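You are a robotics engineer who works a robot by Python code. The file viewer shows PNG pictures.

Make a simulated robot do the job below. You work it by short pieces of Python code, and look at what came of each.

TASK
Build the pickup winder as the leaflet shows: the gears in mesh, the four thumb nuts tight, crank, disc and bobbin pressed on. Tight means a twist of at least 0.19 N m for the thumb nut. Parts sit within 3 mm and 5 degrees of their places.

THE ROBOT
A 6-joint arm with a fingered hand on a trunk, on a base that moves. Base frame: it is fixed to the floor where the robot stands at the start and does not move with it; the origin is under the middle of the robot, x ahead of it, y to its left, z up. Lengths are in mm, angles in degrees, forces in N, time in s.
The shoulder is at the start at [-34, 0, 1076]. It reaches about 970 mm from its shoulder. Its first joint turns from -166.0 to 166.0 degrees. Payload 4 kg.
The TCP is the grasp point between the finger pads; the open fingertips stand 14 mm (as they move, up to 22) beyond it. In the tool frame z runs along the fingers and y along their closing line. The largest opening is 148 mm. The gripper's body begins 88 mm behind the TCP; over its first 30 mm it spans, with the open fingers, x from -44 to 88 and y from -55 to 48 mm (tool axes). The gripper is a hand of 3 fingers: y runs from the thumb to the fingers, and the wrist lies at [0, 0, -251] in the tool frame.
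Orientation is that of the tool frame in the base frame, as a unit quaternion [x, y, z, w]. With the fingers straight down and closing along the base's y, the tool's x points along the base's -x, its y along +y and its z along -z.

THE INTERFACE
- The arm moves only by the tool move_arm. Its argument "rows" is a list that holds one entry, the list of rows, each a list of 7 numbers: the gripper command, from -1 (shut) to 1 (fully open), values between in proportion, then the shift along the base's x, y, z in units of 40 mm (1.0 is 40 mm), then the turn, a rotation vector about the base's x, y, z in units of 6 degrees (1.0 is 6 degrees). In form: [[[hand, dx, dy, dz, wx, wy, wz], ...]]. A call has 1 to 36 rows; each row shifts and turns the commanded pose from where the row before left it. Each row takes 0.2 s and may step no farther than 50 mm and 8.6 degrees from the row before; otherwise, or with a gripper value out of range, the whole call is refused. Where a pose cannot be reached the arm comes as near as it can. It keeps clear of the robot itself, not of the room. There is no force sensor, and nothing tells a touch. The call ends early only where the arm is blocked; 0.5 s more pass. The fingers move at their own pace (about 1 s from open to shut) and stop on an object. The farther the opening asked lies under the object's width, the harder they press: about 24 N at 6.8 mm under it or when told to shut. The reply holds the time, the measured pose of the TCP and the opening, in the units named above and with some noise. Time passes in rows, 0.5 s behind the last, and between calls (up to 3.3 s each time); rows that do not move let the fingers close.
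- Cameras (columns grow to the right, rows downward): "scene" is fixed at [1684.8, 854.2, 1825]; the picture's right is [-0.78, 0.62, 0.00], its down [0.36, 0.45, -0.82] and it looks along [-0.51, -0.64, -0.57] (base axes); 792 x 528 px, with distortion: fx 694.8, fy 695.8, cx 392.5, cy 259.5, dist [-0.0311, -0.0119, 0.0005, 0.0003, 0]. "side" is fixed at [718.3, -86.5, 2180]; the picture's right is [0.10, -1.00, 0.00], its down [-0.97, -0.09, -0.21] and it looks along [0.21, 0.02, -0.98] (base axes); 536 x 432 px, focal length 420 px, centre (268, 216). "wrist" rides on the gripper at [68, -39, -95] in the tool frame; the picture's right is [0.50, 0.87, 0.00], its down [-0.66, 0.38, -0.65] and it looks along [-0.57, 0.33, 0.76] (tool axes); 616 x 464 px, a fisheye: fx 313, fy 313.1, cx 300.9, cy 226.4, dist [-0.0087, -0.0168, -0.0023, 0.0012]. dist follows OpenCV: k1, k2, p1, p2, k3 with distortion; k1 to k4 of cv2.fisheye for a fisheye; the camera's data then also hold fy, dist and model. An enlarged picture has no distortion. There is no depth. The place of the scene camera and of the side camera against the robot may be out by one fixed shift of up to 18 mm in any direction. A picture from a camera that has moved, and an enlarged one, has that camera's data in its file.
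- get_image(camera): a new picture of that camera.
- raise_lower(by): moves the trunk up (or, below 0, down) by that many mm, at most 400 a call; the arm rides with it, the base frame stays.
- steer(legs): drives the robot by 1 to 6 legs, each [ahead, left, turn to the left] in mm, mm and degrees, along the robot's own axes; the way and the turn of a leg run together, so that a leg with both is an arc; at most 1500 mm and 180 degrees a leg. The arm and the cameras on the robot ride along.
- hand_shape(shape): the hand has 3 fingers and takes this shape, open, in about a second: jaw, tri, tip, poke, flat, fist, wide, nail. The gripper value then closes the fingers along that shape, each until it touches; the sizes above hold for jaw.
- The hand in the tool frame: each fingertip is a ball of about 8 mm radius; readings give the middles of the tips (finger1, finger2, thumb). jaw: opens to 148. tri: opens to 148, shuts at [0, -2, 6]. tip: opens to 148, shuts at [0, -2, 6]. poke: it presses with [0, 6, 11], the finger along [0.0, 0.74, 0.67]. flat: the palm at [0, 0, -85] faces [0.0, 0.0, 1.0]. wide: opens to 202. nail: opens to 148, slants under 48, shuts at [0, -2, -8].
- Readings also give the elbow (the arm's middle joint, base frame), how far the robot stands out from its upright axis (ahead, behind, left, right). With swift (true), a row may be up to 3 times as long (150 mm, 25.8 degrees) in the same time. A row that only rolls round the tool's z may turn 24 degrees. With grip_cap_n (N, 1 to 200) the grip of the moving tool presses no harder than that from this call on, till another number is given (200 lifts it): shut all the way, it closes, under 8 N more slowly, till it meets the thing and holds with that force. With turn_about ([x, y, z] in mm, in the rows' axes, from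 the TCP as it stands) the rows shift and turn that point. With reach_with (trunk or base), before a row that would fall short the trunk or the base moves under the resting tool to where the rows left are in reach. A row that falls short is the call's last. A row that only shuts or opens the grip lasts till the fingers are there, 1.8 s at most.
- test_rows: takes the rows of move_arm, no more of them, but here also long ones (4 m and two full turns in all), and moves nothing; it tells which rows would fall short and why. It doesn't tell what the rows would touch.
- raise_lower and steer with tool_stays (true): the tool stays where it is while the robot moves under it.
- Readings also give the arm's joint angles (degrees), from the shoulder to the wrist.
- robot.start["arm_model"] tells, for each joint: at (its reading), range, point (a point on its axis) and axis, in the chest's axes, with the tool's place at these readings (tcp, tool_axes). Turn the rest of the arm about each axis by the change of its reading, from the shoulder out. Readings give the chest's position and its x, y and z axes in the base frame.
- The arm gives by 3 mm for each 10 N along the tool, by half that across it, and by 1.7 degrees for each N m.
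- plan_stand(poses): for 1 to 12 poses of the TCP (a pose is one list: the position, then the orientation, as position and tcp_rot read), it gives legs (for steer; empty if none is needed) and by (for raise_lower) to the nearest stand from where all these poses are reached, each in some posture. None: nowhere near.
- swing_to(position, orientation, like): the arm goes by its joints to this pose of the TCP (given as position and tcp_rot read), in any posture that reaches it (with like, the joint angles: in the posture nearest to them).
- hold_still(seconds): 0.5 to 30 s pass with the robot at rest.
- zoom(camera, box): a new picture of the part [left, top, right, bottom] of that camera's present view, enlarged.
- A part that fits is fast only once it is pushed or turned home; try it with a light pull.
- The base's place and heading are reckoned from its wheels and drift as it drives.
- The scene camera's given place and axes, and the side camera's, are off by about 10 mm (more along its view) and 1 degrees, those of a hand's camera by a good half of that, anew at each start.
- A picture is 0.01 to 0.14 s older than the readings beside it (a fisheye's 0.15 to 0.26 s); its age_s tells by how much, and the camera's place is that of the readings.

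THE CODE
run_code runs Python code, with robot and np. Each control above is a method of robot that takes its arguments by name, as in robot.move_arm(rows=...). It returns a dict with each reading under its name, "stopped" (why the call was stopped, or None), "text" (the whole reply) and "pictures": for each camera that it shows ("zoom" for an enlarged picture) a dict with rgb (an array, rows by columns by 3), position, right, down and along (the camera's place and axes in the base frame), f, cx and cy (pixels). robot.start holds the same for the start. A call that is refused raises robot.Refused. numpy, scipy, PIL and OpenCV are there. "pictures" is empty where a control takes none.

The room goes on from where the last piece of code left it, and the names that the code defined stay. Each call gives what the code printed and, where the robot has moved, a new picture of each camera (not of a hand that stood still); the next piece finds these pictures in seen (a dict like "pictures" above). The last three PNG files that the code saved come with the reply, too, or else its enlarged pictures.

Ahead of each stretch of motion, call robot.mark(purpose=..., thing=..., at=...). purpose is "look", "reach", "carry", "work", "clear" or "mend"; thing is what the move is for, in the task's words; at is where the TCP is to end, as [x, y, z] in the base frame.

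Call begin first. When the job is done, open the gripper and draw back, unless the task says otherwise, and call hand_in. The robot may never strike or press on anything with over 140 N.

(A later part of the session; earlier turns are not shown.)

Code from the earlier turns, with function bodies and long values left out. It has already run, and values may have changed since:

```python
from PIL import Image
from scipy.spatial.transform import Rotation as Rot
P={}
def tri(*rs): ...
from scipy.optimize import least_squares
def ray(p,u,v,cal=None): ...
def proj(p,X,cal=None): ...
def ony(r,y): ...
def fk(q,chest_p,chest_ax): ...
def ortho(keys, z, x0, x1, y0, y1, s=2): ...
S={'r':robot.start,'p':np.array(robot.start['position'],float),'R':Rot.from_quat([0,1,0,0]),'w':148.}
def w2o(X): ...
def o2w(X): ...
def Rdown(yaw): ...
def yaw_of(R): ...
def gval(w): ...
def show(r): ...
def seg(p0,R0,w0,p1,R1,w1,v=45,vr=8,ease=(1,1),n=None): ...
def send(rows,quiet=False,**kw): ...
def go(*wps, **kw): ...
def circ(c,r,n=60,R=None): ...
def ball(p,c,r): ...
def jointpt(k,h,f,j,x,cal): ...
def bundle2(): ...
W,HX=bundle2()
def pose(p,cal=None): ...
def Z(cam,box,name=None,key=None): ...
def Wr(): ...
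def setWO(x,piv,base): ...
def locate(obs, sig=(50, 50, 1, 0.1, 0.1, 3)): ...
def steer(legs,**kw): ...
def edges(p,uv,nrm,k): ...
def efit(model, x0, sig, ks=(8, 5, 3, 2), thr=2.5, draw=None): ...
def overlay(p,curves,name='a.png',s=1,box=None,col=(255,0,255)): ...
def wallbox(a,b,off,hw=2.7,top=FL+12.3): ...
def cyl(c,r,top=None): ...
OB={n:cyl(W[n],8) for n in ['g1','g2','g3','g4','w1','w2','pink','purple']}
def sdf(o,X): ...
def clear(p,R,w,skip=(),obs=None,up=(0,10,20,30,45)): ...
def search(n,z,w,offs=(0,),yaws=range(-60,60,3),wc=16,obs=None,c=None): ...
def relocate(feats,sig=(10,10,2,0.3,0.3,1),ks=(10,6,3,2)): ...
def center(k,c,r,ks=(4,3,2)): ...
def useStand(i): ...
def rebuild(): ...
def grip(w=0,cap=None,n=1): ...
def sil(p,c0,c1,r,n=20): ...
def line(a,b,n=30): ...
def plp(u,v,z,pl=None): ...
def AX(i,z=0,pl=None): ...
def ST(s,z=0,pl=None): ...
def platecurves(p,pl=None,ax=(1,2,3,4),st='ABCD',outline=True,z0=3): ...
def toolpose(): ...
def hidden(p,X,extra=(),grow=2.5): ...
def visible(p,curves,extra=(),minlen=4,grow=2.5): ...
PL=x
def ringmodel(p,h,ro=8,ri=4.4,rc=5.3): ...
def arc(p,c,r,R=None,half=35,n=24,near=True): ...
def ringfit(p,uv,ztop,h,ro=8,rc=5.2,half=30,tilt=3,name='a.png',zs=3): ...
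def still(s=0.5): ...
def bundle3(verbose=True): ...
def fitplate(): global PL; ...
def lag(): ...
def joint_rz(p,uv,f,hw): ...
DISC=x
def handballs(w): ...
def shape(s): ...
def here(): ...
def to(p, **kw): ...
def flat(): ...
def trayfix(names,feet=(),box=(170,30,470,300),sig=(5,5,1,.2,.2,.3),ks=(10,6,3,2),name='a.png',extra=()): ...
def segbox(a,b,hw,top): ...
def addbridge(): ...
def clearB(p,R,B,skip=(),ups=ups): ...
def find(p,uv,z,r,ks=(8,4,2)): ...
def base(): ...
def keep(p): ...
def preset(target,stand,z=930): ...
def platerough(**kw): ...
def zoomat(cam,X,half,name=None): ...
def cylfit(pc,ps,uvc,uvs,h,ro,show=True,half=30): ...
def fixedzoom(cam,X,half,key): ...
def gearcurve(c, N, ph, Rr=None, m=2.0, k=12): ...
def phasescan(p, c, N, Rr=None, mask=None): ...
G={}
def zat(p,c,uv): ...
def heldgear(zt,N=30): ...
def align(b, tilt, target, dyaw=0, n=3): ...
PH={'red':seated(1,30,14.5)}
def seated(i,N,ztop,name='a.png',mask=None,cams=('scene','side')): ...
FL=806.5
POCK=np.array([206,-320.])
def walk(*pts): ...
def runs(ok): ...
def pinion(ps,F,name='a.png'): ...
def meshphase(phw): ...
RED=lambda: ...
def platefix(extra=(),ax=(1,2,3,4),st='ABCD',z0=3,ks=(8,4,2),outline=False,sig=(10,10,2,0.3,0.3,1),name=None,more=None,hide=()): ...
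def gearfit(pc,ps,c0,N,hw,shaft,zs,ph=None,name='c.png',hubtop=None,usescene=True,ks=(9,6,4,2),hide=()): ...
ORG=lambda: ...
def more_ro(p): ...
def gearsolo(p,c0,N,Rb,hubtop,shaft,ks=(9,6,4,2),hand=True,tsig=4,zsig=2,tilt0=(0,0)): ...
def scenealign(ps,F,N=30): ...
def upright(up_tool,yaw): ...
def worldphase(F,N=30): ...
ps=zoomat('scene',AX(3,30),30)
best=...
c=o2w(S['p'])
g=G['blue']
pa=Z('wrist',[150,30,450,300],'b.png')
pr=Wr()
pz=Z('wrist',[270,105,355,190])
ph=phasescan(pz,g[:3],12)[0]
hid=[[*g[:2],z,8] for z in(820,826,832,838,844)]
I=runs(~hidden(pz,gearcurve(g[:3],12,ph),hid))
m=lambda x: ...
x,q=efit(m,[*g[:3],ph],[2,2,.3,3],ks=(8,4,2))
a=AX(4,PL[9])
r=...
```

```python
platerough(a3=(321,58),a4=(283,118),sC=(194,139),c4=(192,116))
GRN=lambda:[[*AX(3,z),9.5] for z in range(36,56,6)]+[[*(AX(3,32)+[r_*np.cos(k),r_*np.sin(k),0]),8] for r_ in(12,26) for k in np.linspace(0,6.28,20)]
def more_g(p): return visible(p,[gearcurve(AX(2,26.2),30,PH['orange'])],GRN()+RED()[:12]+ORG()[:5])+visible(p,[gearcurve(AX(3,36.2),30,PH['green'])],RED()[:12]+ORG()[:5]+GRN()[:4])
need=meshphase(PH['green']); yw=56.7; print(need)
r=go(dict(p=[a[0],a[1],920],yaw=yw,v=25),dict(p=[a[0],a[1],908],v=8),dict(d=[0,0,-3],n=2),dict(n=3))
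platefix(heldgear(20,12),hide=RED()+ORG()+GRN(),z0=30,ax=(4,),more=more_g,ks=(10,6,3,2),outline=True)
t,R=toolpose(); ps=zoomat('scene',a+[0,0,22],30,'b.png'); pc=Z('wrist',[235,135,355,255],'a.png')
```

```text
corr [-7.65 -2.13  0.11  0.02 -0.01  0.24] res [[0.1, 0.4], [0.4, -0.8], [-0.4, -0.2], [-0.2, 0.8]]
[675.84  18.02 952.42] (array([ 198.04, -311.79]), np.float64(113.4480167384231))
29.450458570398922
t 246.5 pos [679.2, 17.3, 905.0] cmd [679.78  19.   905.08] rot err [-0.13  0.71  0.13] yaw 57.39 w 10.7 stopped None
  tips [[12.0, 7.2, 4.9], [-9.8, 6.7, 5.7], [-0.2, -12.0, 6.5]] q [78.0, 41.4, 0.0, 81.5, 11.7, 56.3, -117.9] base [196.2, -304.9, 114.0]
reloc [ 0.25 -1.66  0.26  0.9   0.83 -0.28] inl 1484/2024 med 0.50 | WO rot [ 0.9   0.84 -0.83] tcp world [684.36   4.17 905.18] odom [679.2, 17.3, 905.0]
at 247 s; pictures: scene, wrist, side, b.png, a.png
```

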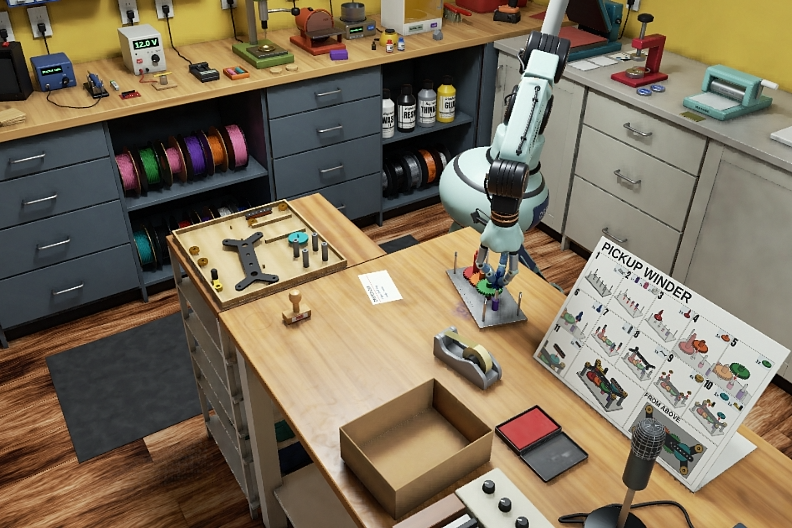

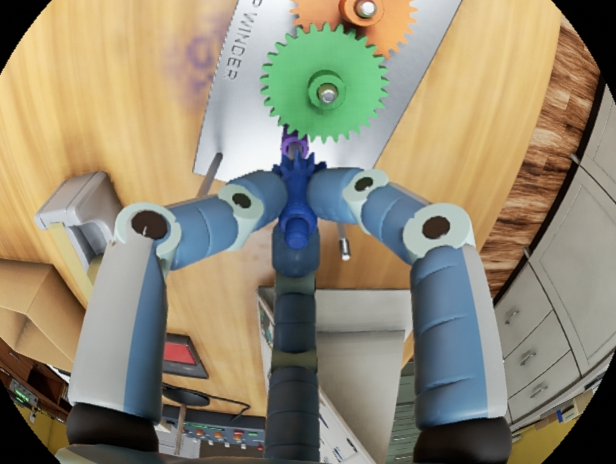

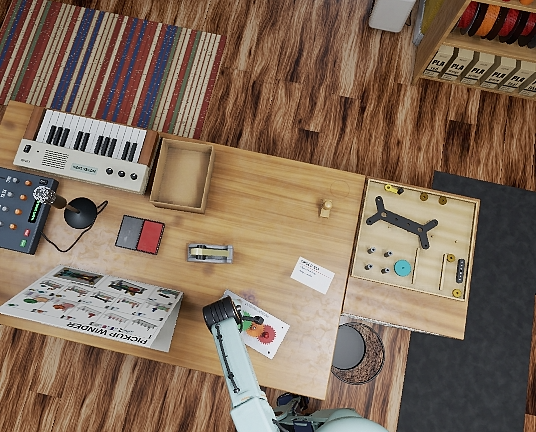

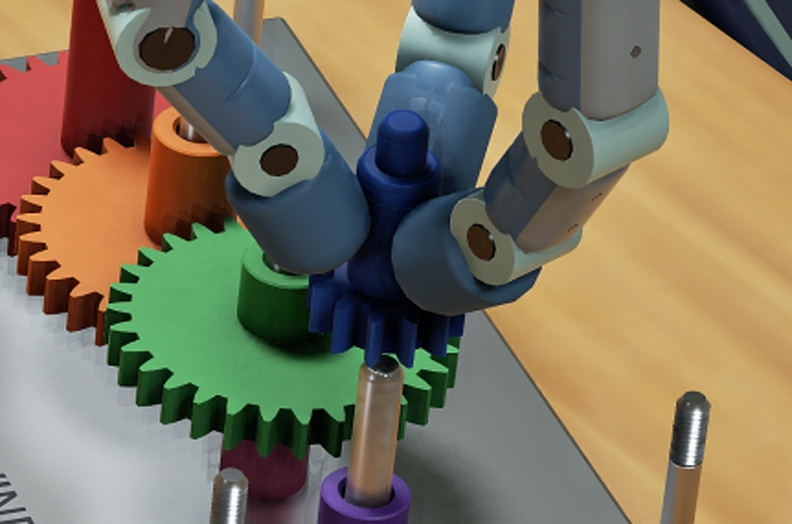

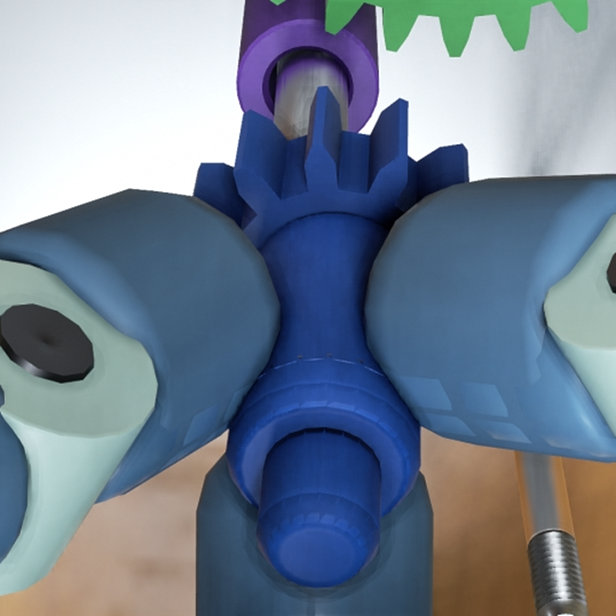

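```python
flat()
def more_b(p): return [circ(AX(3,PL[9]),2.5,20),circ(AX(2,PL[9]),2.5,20),circ(AX(3,49),8.3,40),circ(AX(2,49),8.3,40),circ(AX(4,28),7.8,40)]+more_g(p)
TIGHT=(10,10,0.5,0.02,0.02,0.1)
platefix(heldgear(20,12),hide=RED()+ORG()+GRN(),z0=30,ax=(4,),more=more_b,ks=(10,6,3,2),outline=True,sig=TIGHT,name='a.png')
t,R=toolpose(); T1=tri(ray(pc,316,548),ray(ps,402,121)); print(T1,R.inv().apply(T1[0]-t))
c0=T1[0]-[0,0,33]; c0=tri(ray(pc,322,268),ray(ps,388,283))[0]; print(c0)
F=gearfit(pc,ps,c0,12,10,7.4,(2,21),ph=2.7)
print('offset',a-F['b'],'world',worldphase(F)%30,'need',need,'scene pin',proj(ps,a))
```

```text
reloc [-0.65  1.09 -0.48  0.    0.28  0.03] inl 1556/2275 med 0.60 | WO rot [ 0.    0.28 -0.81] tcp world [683.72   5.26 904.7 ] odom [679.2, 17.3, 905.0]
(array([683.54,   4.61, 917.7 ]), [0.19200117650429097, 0.1920011765043213]) [  0.79  -0.03 -13.  ]
[682.69   4.32 882.35]
wheel [682.01   4.66 883.71] hand phase 5.52 hub 0.0 tilt [-0.73  1.37] (to hand [-0.61  0.38] ) mouth [681.77   4.53 873.72] inl 67/173 med 0.56 | tool wheel [ 1.2   0.82 21.02] mouth [ 1.33  0.81 31.02]
offset [ 2.95  3.   -6.55] world 2.107150265553514 need 29.450458570398922 scene pin [381.27 366.76]
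at 247 s; pictures: a.png, c.png
```

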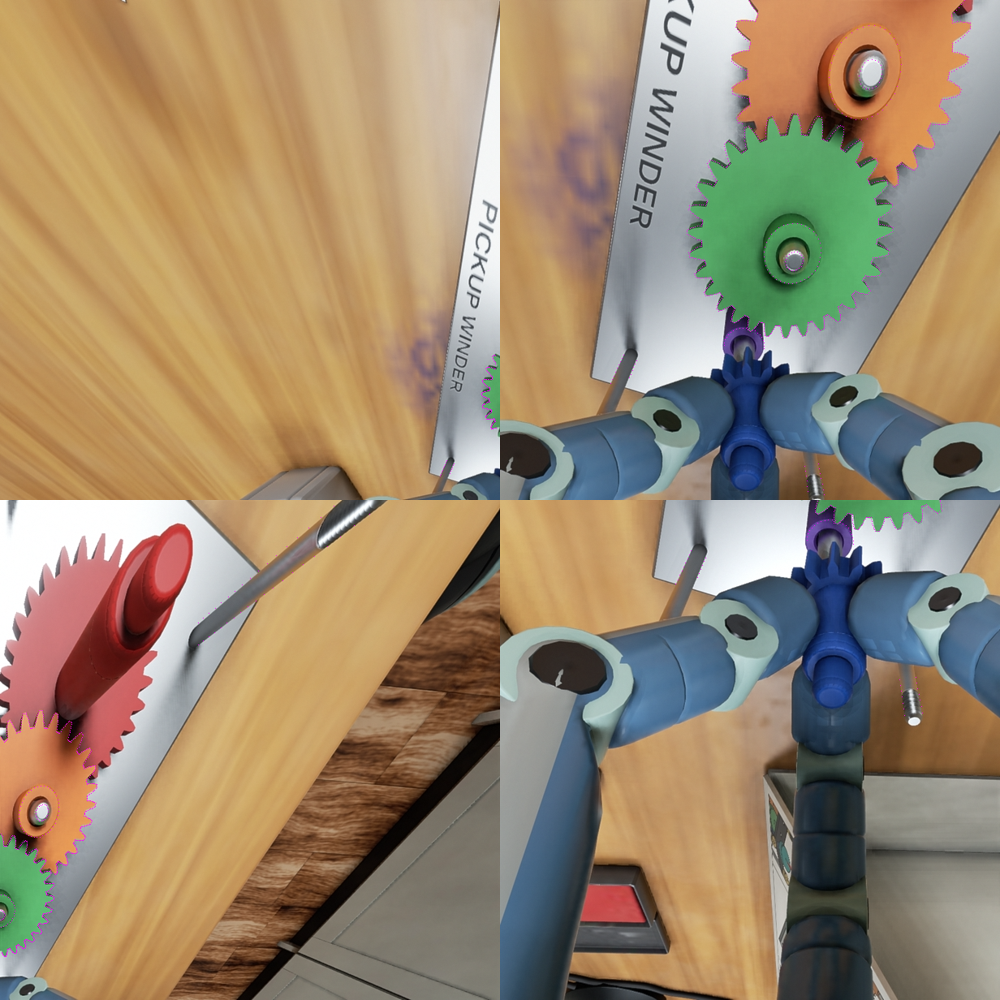

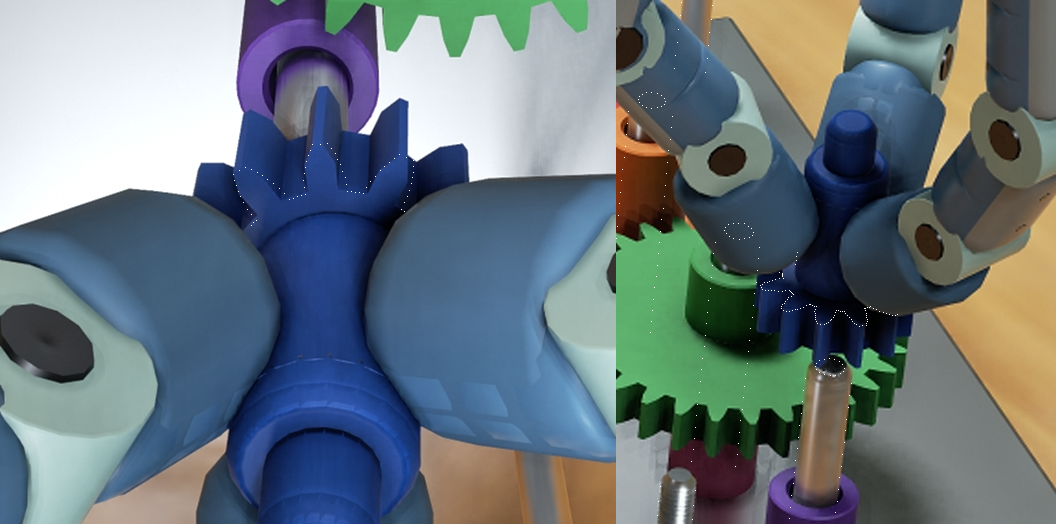

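```python
PK=[(pc,270,0,(321,149)),(pc,270,-10,(323,88)),(pc,240,0,(401,157)),(pc,240,-10,(404,100)),(pc,300,0,(239,169)),(pc,300,-10,(248,111)),(pc,210,-10,(465,147)),(pc,330,-10,(202,165)),
(ps,0,-10,(337,353.5)),(ps,30,-10,(372,365.5)),(ps,60,-10,(407,365)),(pc,None,33,(316,548)),(ps,None,33,(402,121))]
def pts_(x):
    Rr=Rot.from_rotvec(np.radians([x[4],x[5],0]))
    return [x[:3]+Rr.apply([0,0,z+x[6]] if an is None else [13.95*np.cos(np.radians(an+x[3])),13.95*np.sin(np.radians(an+x[3])),z]) for _,an,z,_ in PK]
s=least_squares(lambda x:np.concatenate([proj(p,X)-uv for (p,_,_,uv),X in zip(PK,pts_(x))]+[[x[6]]]),[*F['c'],0,0,0,0],loss='soft_l1'); x=s.x; print(x,s.fun.round(1))
b=x[:3]-Rot.from_rotvec(np.radians([x[4],x[5],0])).apply([0,0,10]); print('offset',a-b,'phase',x[3]%30,need)
```

```text
[681.98   4.35 884.32   2.77  -0.25   2.89   0.39] [-3.1 -5.8  0.9 -1.5  3.7 -0.1  1.8 -0.4 -1.7  0.7 -0.2  1.3  2.8  0.4 -1.6  2.9 -5.4 -0.6 -3.   0.7  3.7  1.7  0.4  0.3 -2.   0.5  0.4]
offset [ 3.24  3.23 -7.17] phase 2.77414021275908 29.450458570398922
at 247 s; pictures: none, as the robot has not moved
```

```python
flat(); b=a-np.array([3.0,3.1,-7.0])
r=go(align(b,[-0.5,2.0],a+[0,0,4],dyaw=-3.0,n=3),dict(n=1),dict(d=[0,0,-12],v=3),dict(n=1))
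ps=zoomat('scene',a+[0,0,5],30,'a.png')
if lag()[2]<2:
    r=go(dict(d=[0,0,-(PL[9]-8-39)],v=6),dict(d=[0,0,-6.5],v=2),dict(n=1))
ps=zoomat('scene',AX(4,42),30,'b.png'); pc=Z('wrist',[235,135,355,255],'c.png')
```

```text
t 248.6 pos [680.8, 18.8, 890.8] cmd [681.7   21.82 890.14] rot err [0.1  0.74 0.01] yaw 54.26 w 12.0 stopped None
  tips [[12.0, 7.2, 4.9], [-9.5, 6.0, 4.3], [-0.1, -12.7, 5.5]] q [77.5, 41.7, 0.0, 83.3, 11.5, 52.1, -114.5] base [196.2, -304.9, 114.0]
t 250.3 pos [681.8, 22.2, 873.5] cmd [681.7   21.82 875.32] rot err [0.1  0.74 0.01] yaw 54.26 w 12.9 stopped None
  tips [[12.0, 7.2, 4.9], [-9.5, 6.0, 4.3], [-0.1, -12.7, 5.5]] q [77.1, 43.1, 0.0, 83.6, 11.7, 50.4, -114.5] base [196.2, -304.9, 114.0]
at 250 s; pictures: scene, wrist, side, a.png, b.png, c.png
```

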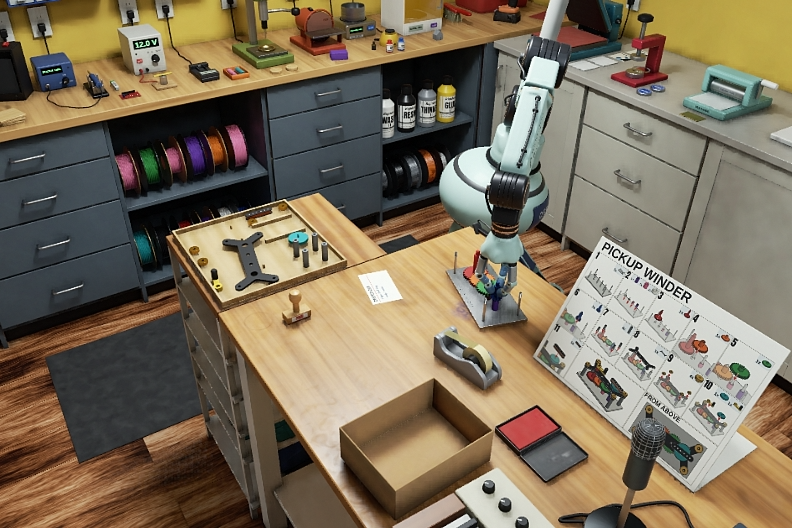

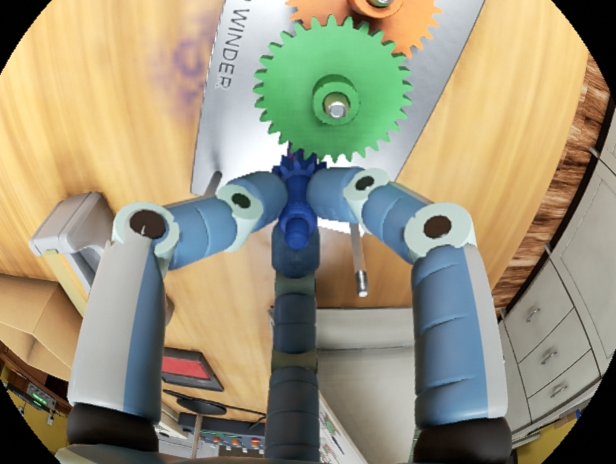

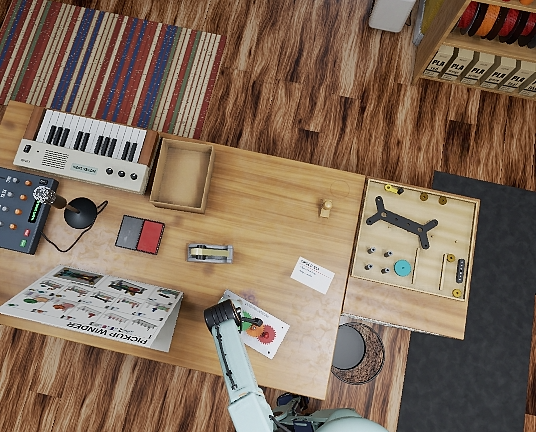

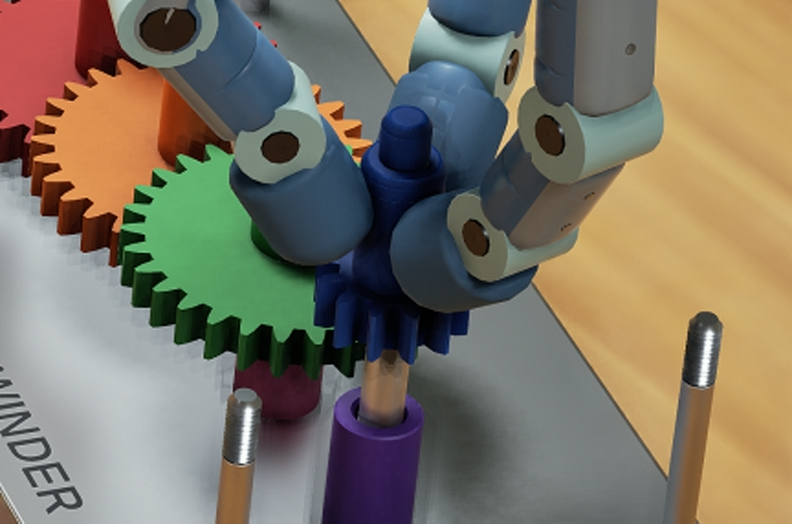

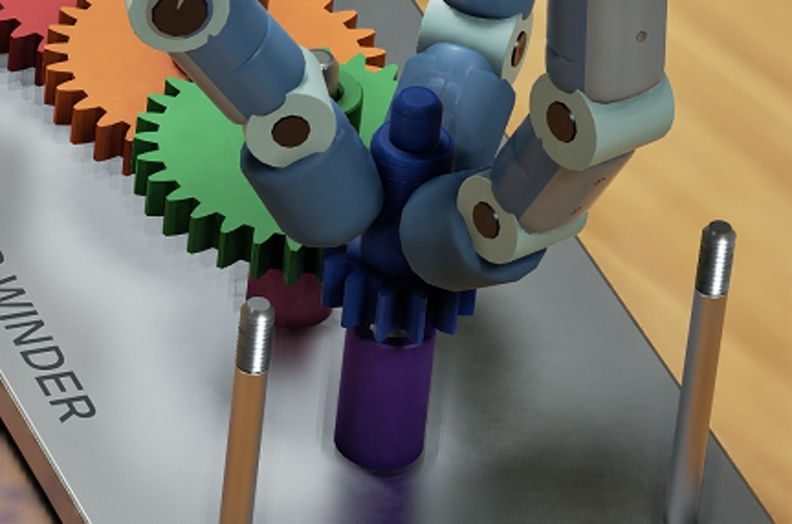

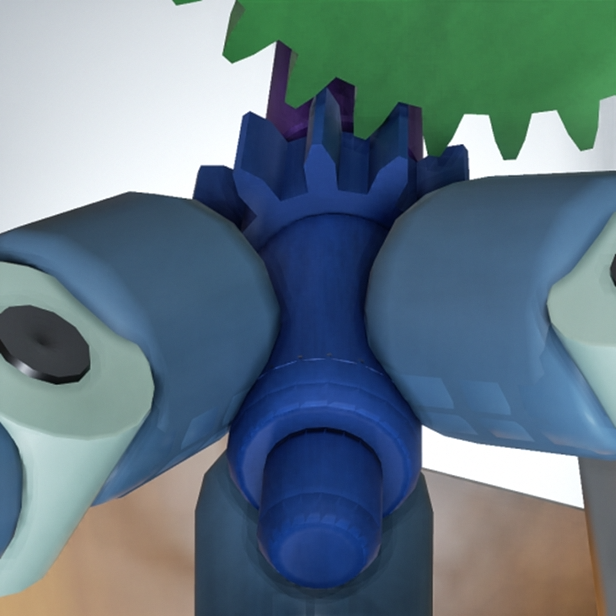

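```python
r=go(dict(d=[0,0,-3.2],v=2),quiet=True)
robot.mark(purpose='clear',thing='blue pinion',at=[684,8,925])
grip(26)
c=o2w(S['p']); go(dict(p=[c[0],c[1],890],v=20),dict(p=[c[0],c[1],925],yaw=54,v=35),quiet=True)
GZ=FL+38+5.7
def bestyaw(n,z,w,ys,R0=Rot.identity()):
    sc_=[(min(clear([*W[n][:2],z],R0*Rdown(y),w,skip=[n])[0],6),-abs(y-ys[len(ys)//2]),y) for y in ys]; b=max(sc_); print(n,'yaw',b); return b[2]
def reachgray(n,tilt=0,ys=range(0,61,3)):
    robot.mark(purpose='reach',thing='grey spacer',at=[float(W[n][0]),float(W[n][1]),GZ])
    c,h=base(); e=W[n][:2]-c; e/=np.linalg.norm(e); T_=Rot.from_rotvec(np.radians(tilt)*np.array([e[1],-e[0],0]))
    y=bestyaw(n,GZ,27,list(ys),T_); ax_=T_.apply([0,0,1]); g=np.array([*W[n][:2],GZ])+5.7*(ax_-[0,0,1])
    c=o2w(S['p']); m_=(c+g)/2; r=go(dict(p=[m_[0],m_[1],925],R=T_*Rdown(y),w=27),dict(p=g+[-4,3,52]),dict(p=g+[0,0,33],v=14),dict(d=[0,0,-3],n=2),dict(n=2),quiet=True)
    left=[k for k in('g1','g2','g3','g4') if k in OB]
    pa=Z('wrist',[150,30,450,300]); cs=visible(pa,[circ(W[k],8) for k in left]+[C for k in left for C in sil(pa,[*W[k][:2],FL+2],W[k]-[0,0,2],8)]+[arc(pa,np.array([*W[k][:2],FL]),8,half=70) for k in left]+[circ(DISC[:3],DISC[3],90)])
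    relocate([(pa,C) for C in cs],sig=(6,6,1,.03,.03,.1),ks=(16,10,5,3,2)); overlay(pa,cs,'a.png'); flat()
    return g
print(W['g1'],base())
gt=reachgray('g1')
print(here()-gt)
```

```text
t 252.3 pos [681.7, 20.3, 871.0] cmd [681.7   21.82 872.12] rot err [0.1  0.74 0.01] yaw 54.26 w 27.3 stopped None
  tips [[18.6, 11.8, 6.3], [-16.9, 10.1, 5.1], [0.2, -19.5, 4.3]] q [77.2, 43.3, 0.0, 83.7, 11.7, 50.1, -114.6] base [196.3, -304.9, 114.0]
[ 869.75 -470.57  856.3 ] (array([ 196.23, -310.1 ]), np.float64(113.19270759329407))
g1 yaw (6, 0, 30)
reloc [ 0.94  0.34  0.47  0.   -0.    0.17] inl 325/395 med 0.33 | WO rot [ 0.   -0.   -0.64] tcp world [ 870.65 -471.87  879.88] odom [871.9, -457.5, 879.7]
[ 0.91 -1.3  29.68]
at 257 s; pictures: scene, wrist, side, a.png
```

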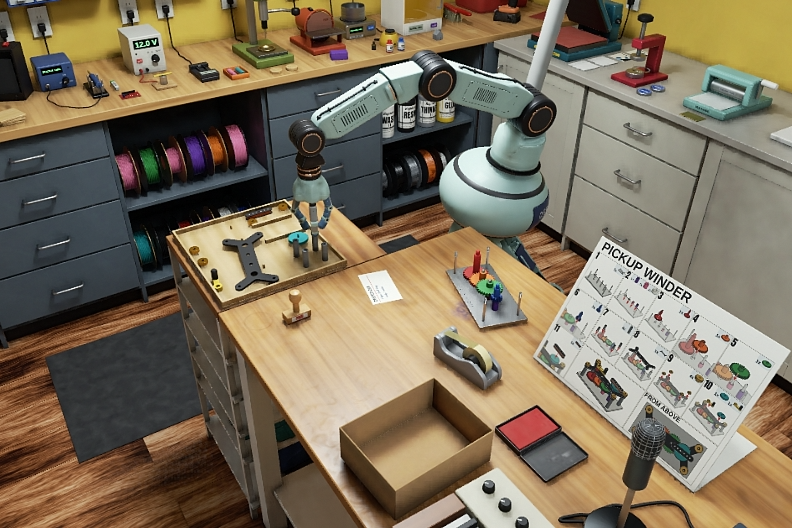

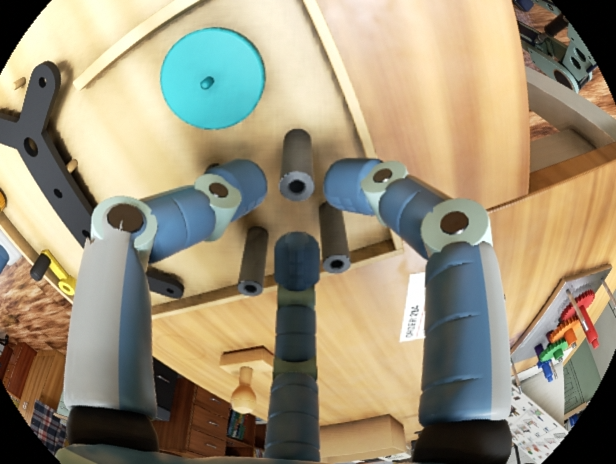

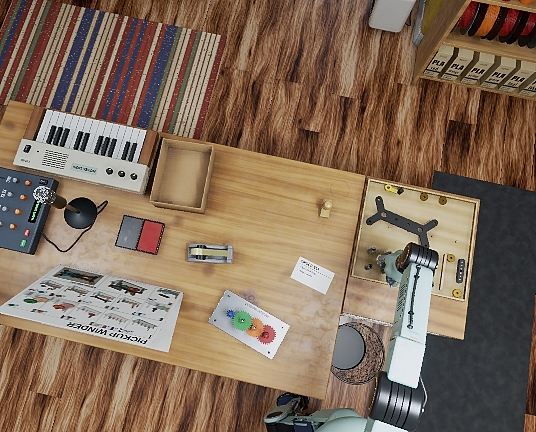

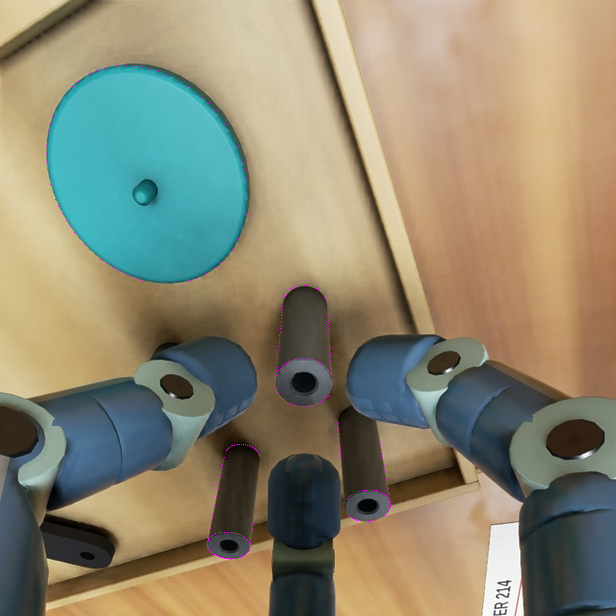

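```python
import inspect
PH['blue']=seated(4,12,38,name='a.png') if isinstance(PH,dict) else None
print(PH)
p=zoomat('scene',AX(2,30),170,'b.png')
Image.fromarray(Wr()['rgb']).save('c.png')
```

```text
seated 4 z 35.53 xy [-0.23  0.44] phase 1.99 inl 229/528 med 0.70
{'red': np.float64(0.26552956236742287), 'orange': np.float64(2.259487399922976), 'green': np.float64(2.972332965008739), 'blue': np.float64(1.9883743460001766)}
at 257 s; pictures: a.png, b.png, c.png
```

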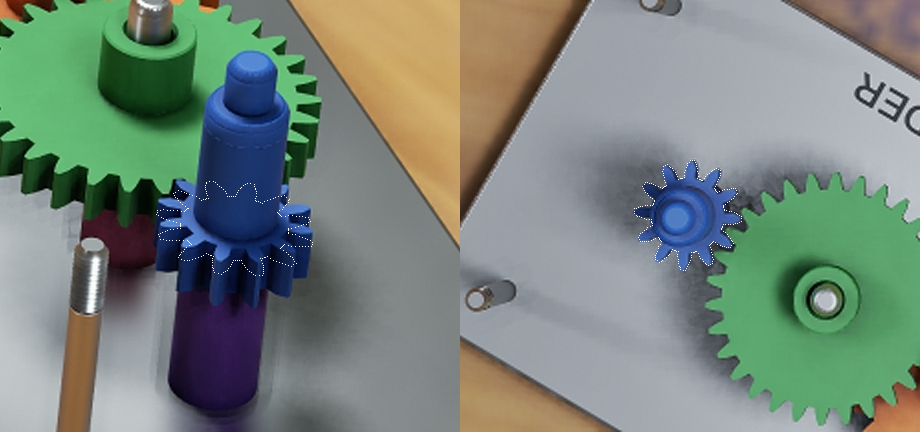

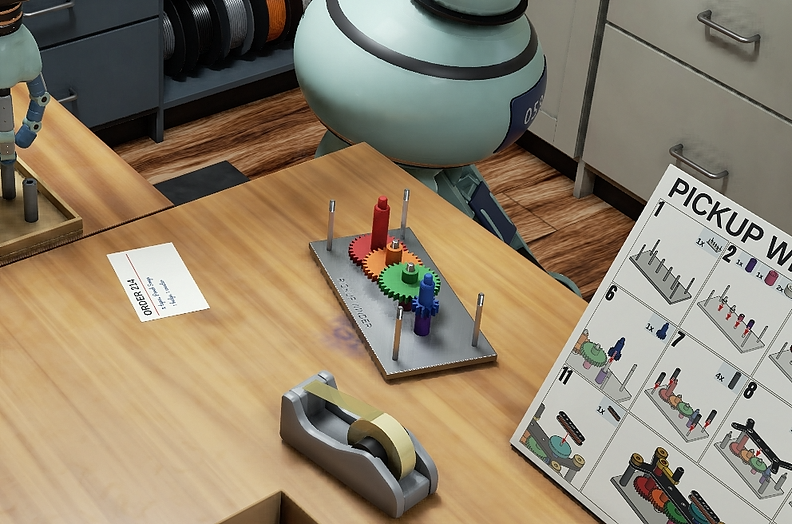

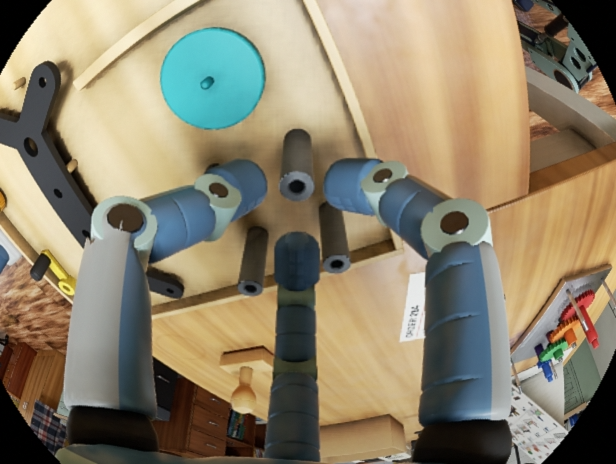

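```python
c=AX(4,38); pp=[zoomat('scene',c,22),zoomat('side',c,22)]
for dz in (-1,0,1,2,3):
    x,q=efit(lambda x:[(p,gearcurve(x[:3],12,x[3])) for p in pp],[*(c+[0,0,dz]),1.99],[1,1,3,3],ks=(6,4,2)); print(dz,x[2]-PL[3],x[:2]-c[:2],x[3],q)
x,q=efit(lambda x:[(p,gearcurve(x[:3],12,x[3])) for p in pp],[*(c+[0,0,0]),1.99],[1,1,3,3],ks=(6,4,2))
overlay(pp[0],[gearcurve(x[:3],12,x[3]),circ(AX(4,62),7.4),circ(AX(4,26),7),circ(AX(4,0),7)],'a.png',col=(255,255,255))
```

```text
-1 38.1295394601741 [-0.22  0.32] 1.3755677576210787 inl 294/528 med 0.68
0 38.152518017249236 [-0.21  0.3 ] 1.4979641694056594 inl 292/528 med 0.68
1 38.20424274250968 [-0.2   0.28] 1.6584347136285869 inl 284/528 med 0.72
2 40.227083193342196 [-0.15  0.13] 1.7679182992201583 inl 218/528 med 0.79
3 40.2855671441705 [-0.15  0.13] 1.7516169260464094 inl 223/528 med 0.77
at 257 s; pictures: a.png
```

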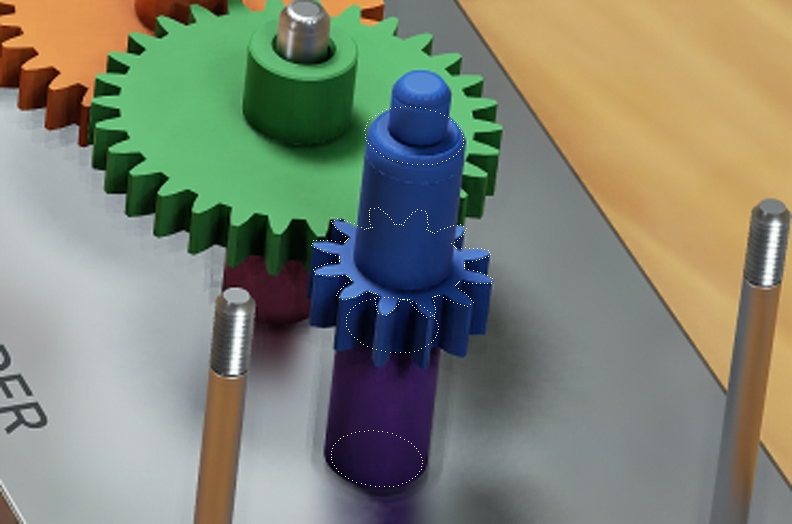

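```python
robot.mark(purpose='reach',thing='grey spacer',at=[float(v) for v in gt])
go(to([gt[0],gt[1],875],n=2),to(gt,v=10),dict(n=1),quiet=True); print(here(),lag())
r=grip(0,12); print(r['width'], here()); OB.pop('g1')
Z('wrist',[235,130,355,250],'a.png')
zoomat('scene',gt,40,'b.png')
```

```text
[ 868.79 -468.55  850.38] [-0.99  0.37 -0.62]
t 259.5 pos [870.2, -454.4, 850.4] cmd [ 870.99 -454.57  850.82] rot err [0.04 0.72 0.16] yaw 30.96 w 9.6 stopped None
  tips [[11.4, 5.9, 6.4], [-11.8, 6.6, 6.4], [0.0, -11.6, 5.6]] q [123.7, 66.3, 0.0, 56.3, 8.8, 63.9, -135.1] base [196.2, -304.9, 114.0]
9.6 [ 868.99 -468.75  850.58]
at 260 s; pictures: scene, wrist, side, a.png, b.png
```

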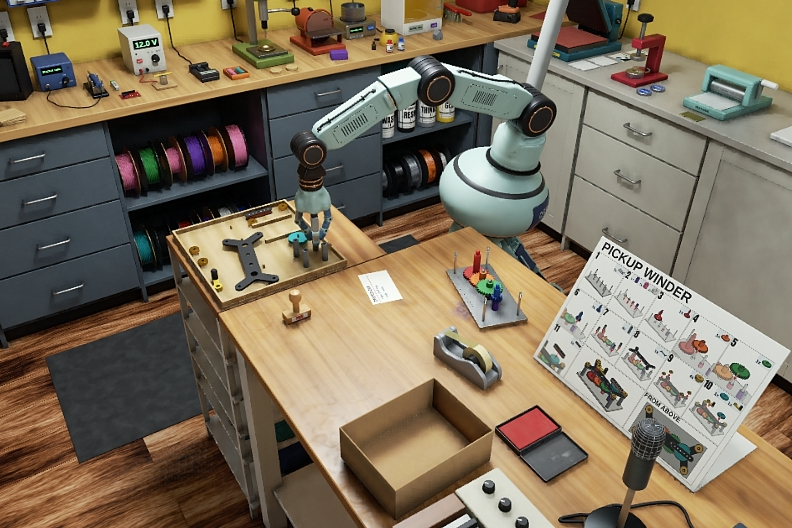

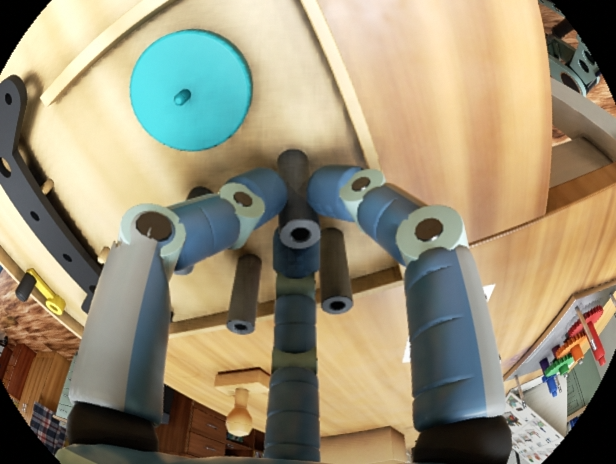

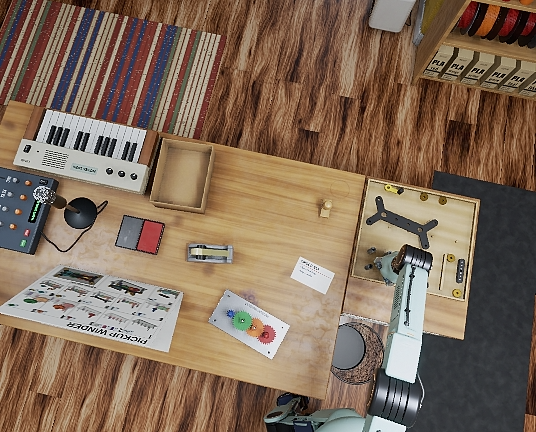

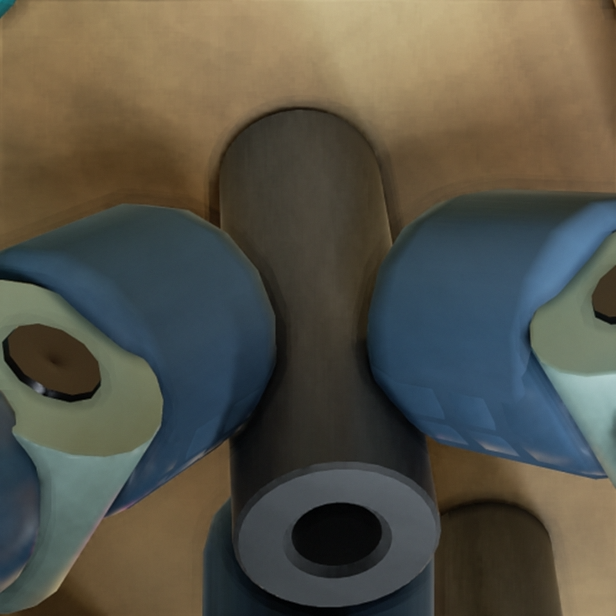

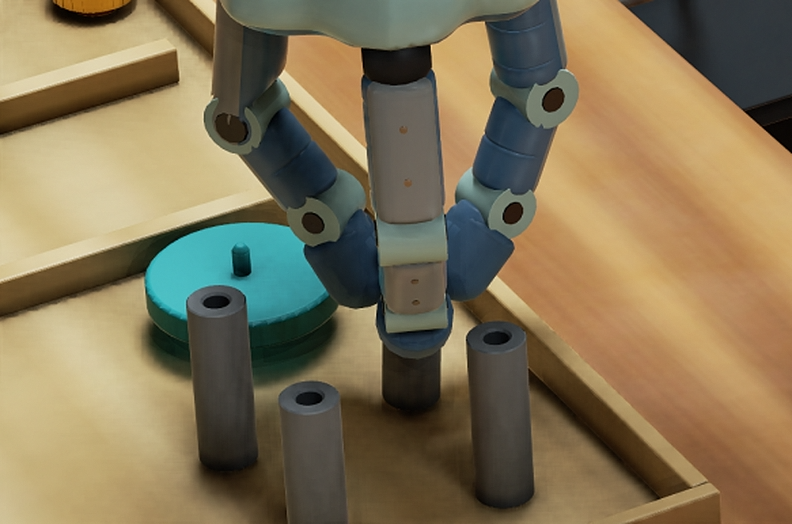

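```python
HV=PL[3]+PL[10]+8+43.9
def carrygray(s,R,via=()):
    tgt=ST(s,0); tgt[2]=HV
    robot.mark(purpose='carry',thing='grey spacer',at=[float(tgt[0]),float(tgt[1]),855.7])
    c=o2w(S['p']); e=(tgt-c); e[2]=0; e/=np.linalg.norm(e)
    r=go(dict(d=[0,0,8],n=1),dict(d=[0,0,40],v=25),dict(p=c+e*45+[0,0,90]),*via,dict(p=tgt-e*25+[0,0,18],R=R),dict(p=tgt+[0,0,6],v=15),dict(p=tgt+[0,0,3],n=2),dict(n=2),quiet=True)
    print(r['width'],r['stopped'],here(),lag())
carrygray('A',Rdown(50))
pc=Z('wrist',[235,130,355,250],'a.png'); ps=zoomat('scene',ST('A',80),40,'b.png')
```

```text
10.5 None [ 657.06 -157.76  929.48] [-1.96 -0.5  -2.46]
at 263 s; pictures: scene, wrist, side, a.png, b.png
```

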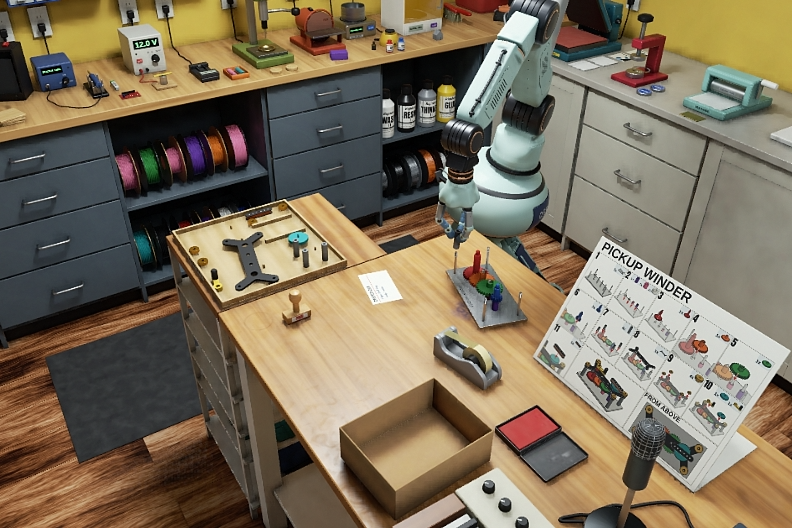

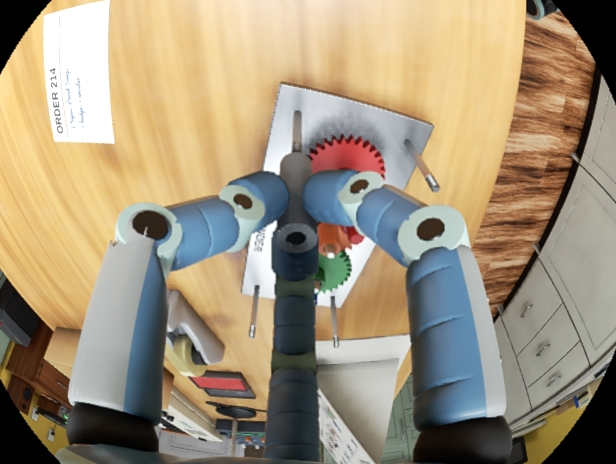

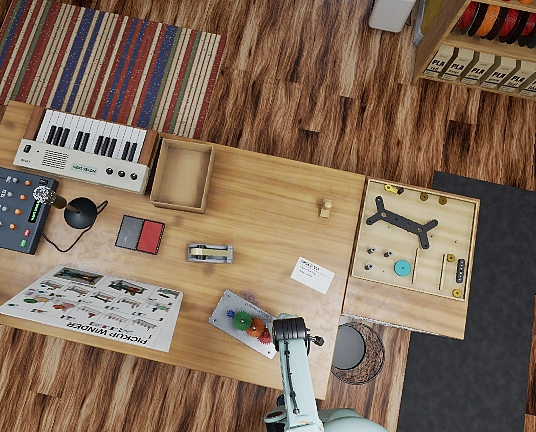

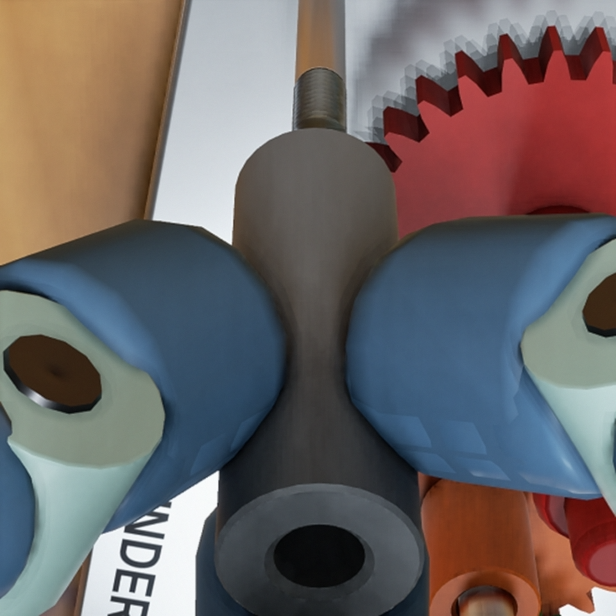

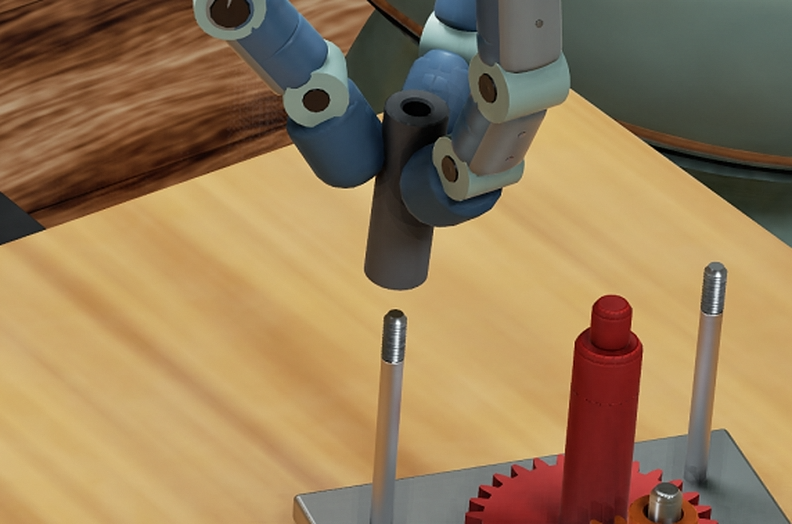

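```python
t,R=toolpose(); ex=[[*(t+R.apply([0,0,z])),8.5] for z in range(-8,46,4)]
def BLU(): return [[*AX(4,z),r] for z,r in [(5,8),(15,8),(25,9),(32,15),(42,8),(50,8),(58,8),(66,6)]]
platefix(ex,hide=RED()+ORG()+GRN()+BLU(),ax=(),st='ABCD',z0=3,outline=True,sig=TIGHT,ks=(10,6,3,2),name='a.png'); 
pc=Z('wrist',[228,125,368,265]); 
k=120/140
top,b,Rr=cylfit(pc,ps,((235+320*120/616-228)*616/140,(130+555*120/616-125)*616/140),(417,106),50,8)
```

```text
reloc [-0.07  1.55  1.79  0.    0.   -0.11] inl 449/484 med 0.34 | WO rot [ 0.    0.   -0.76] tcp world [ 656.99 -156.2   931.26] odom [654.8, -145.8, 929.3]
tri [ 658.84 -155.07  938.85] [0.14 0.14] top [ 658.89 -154.81  939.44] tilt [-3.43 -0.81] bottom [ 659.59 -157.8   889.53] inl 129/178 med 0.30 | tool top [-2.25 -0.45 -8.2 ] bottom [-0.7  -3.5  41.69]
at 263 s; pictures: a.png, c.png
```

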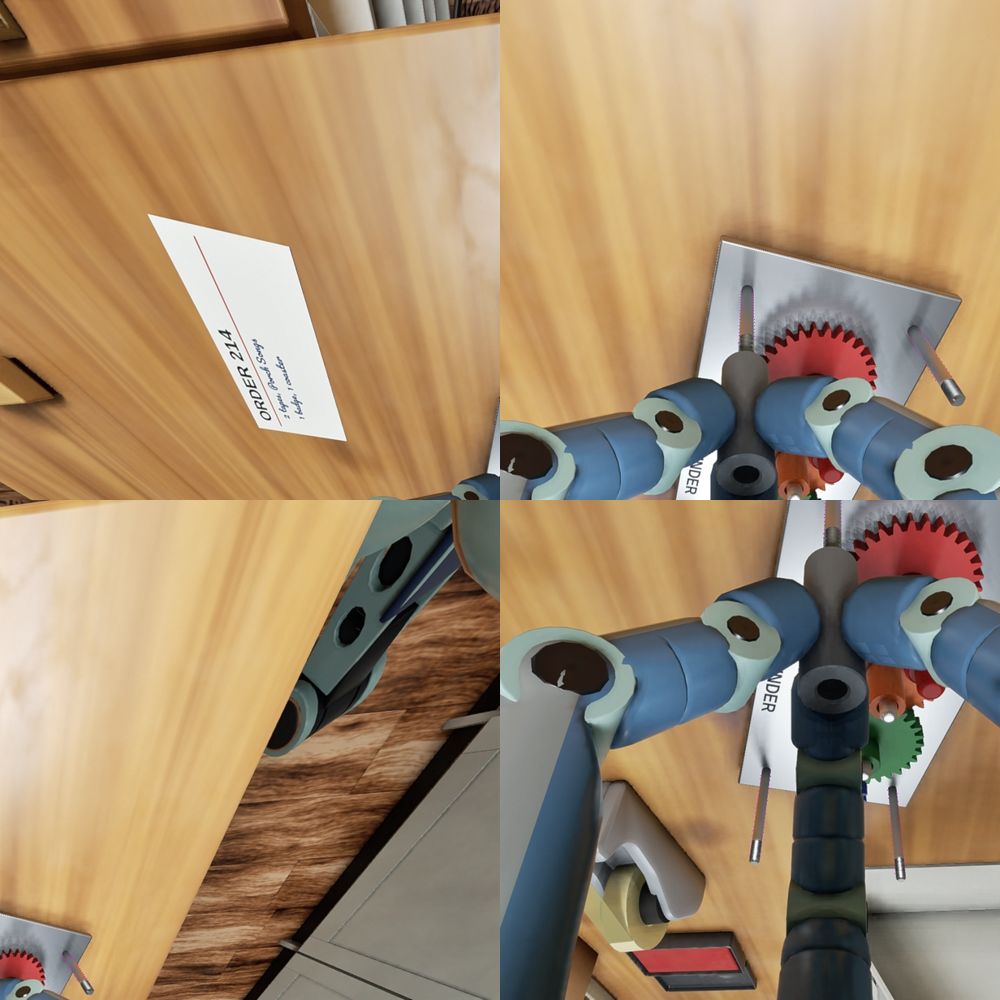

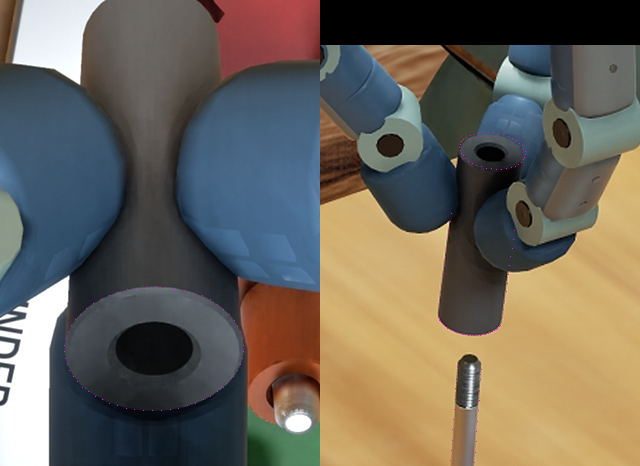

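```python
flat()
def tiltof(Rr): return np.degrees(Rr.as_rotvec()[:2])
def startgray(s,b,Rr,depth=12):
    l0=lag(); t,R=toolpose(); bt=R.inv().apply(b-t)
    go(align(b,tiltof(Rr),ST(s,PL[10]+3),n=3),dict(n=1),quiet=True)
    t,R=toolpose(); b1=t+R.apply(bt); err=ST(s,PL[10])-b1; print('mouth err',err,lag())
    go(dict(d=[err[0]*.7,err[1]*.7,-2],n=1),dict(d=[0,0,err[2]+2-depth],v=3),dict(n=1),quiet=True)
    t,R=toolpose(); b1=t+R.apply(bt); print('mouth',b1-ST(s,0),'lag',l0,lag(),S['r']['width']); return bt
bt=startgray('A',b,Rr)
ps=zoomat('scene',ST('A',60),40,'b.png')
```

```text
mouth err [-1.93  0.86 -3.96] [-0.21 -1.31 -1.51]
mouth [ 0.63  0.09 54.45] lag [-1.96 -0.5  -2.46] [-0.05 -1.   -0.26] 11.2
at 266 s; pictures: scene, wrist, side, b.png
```

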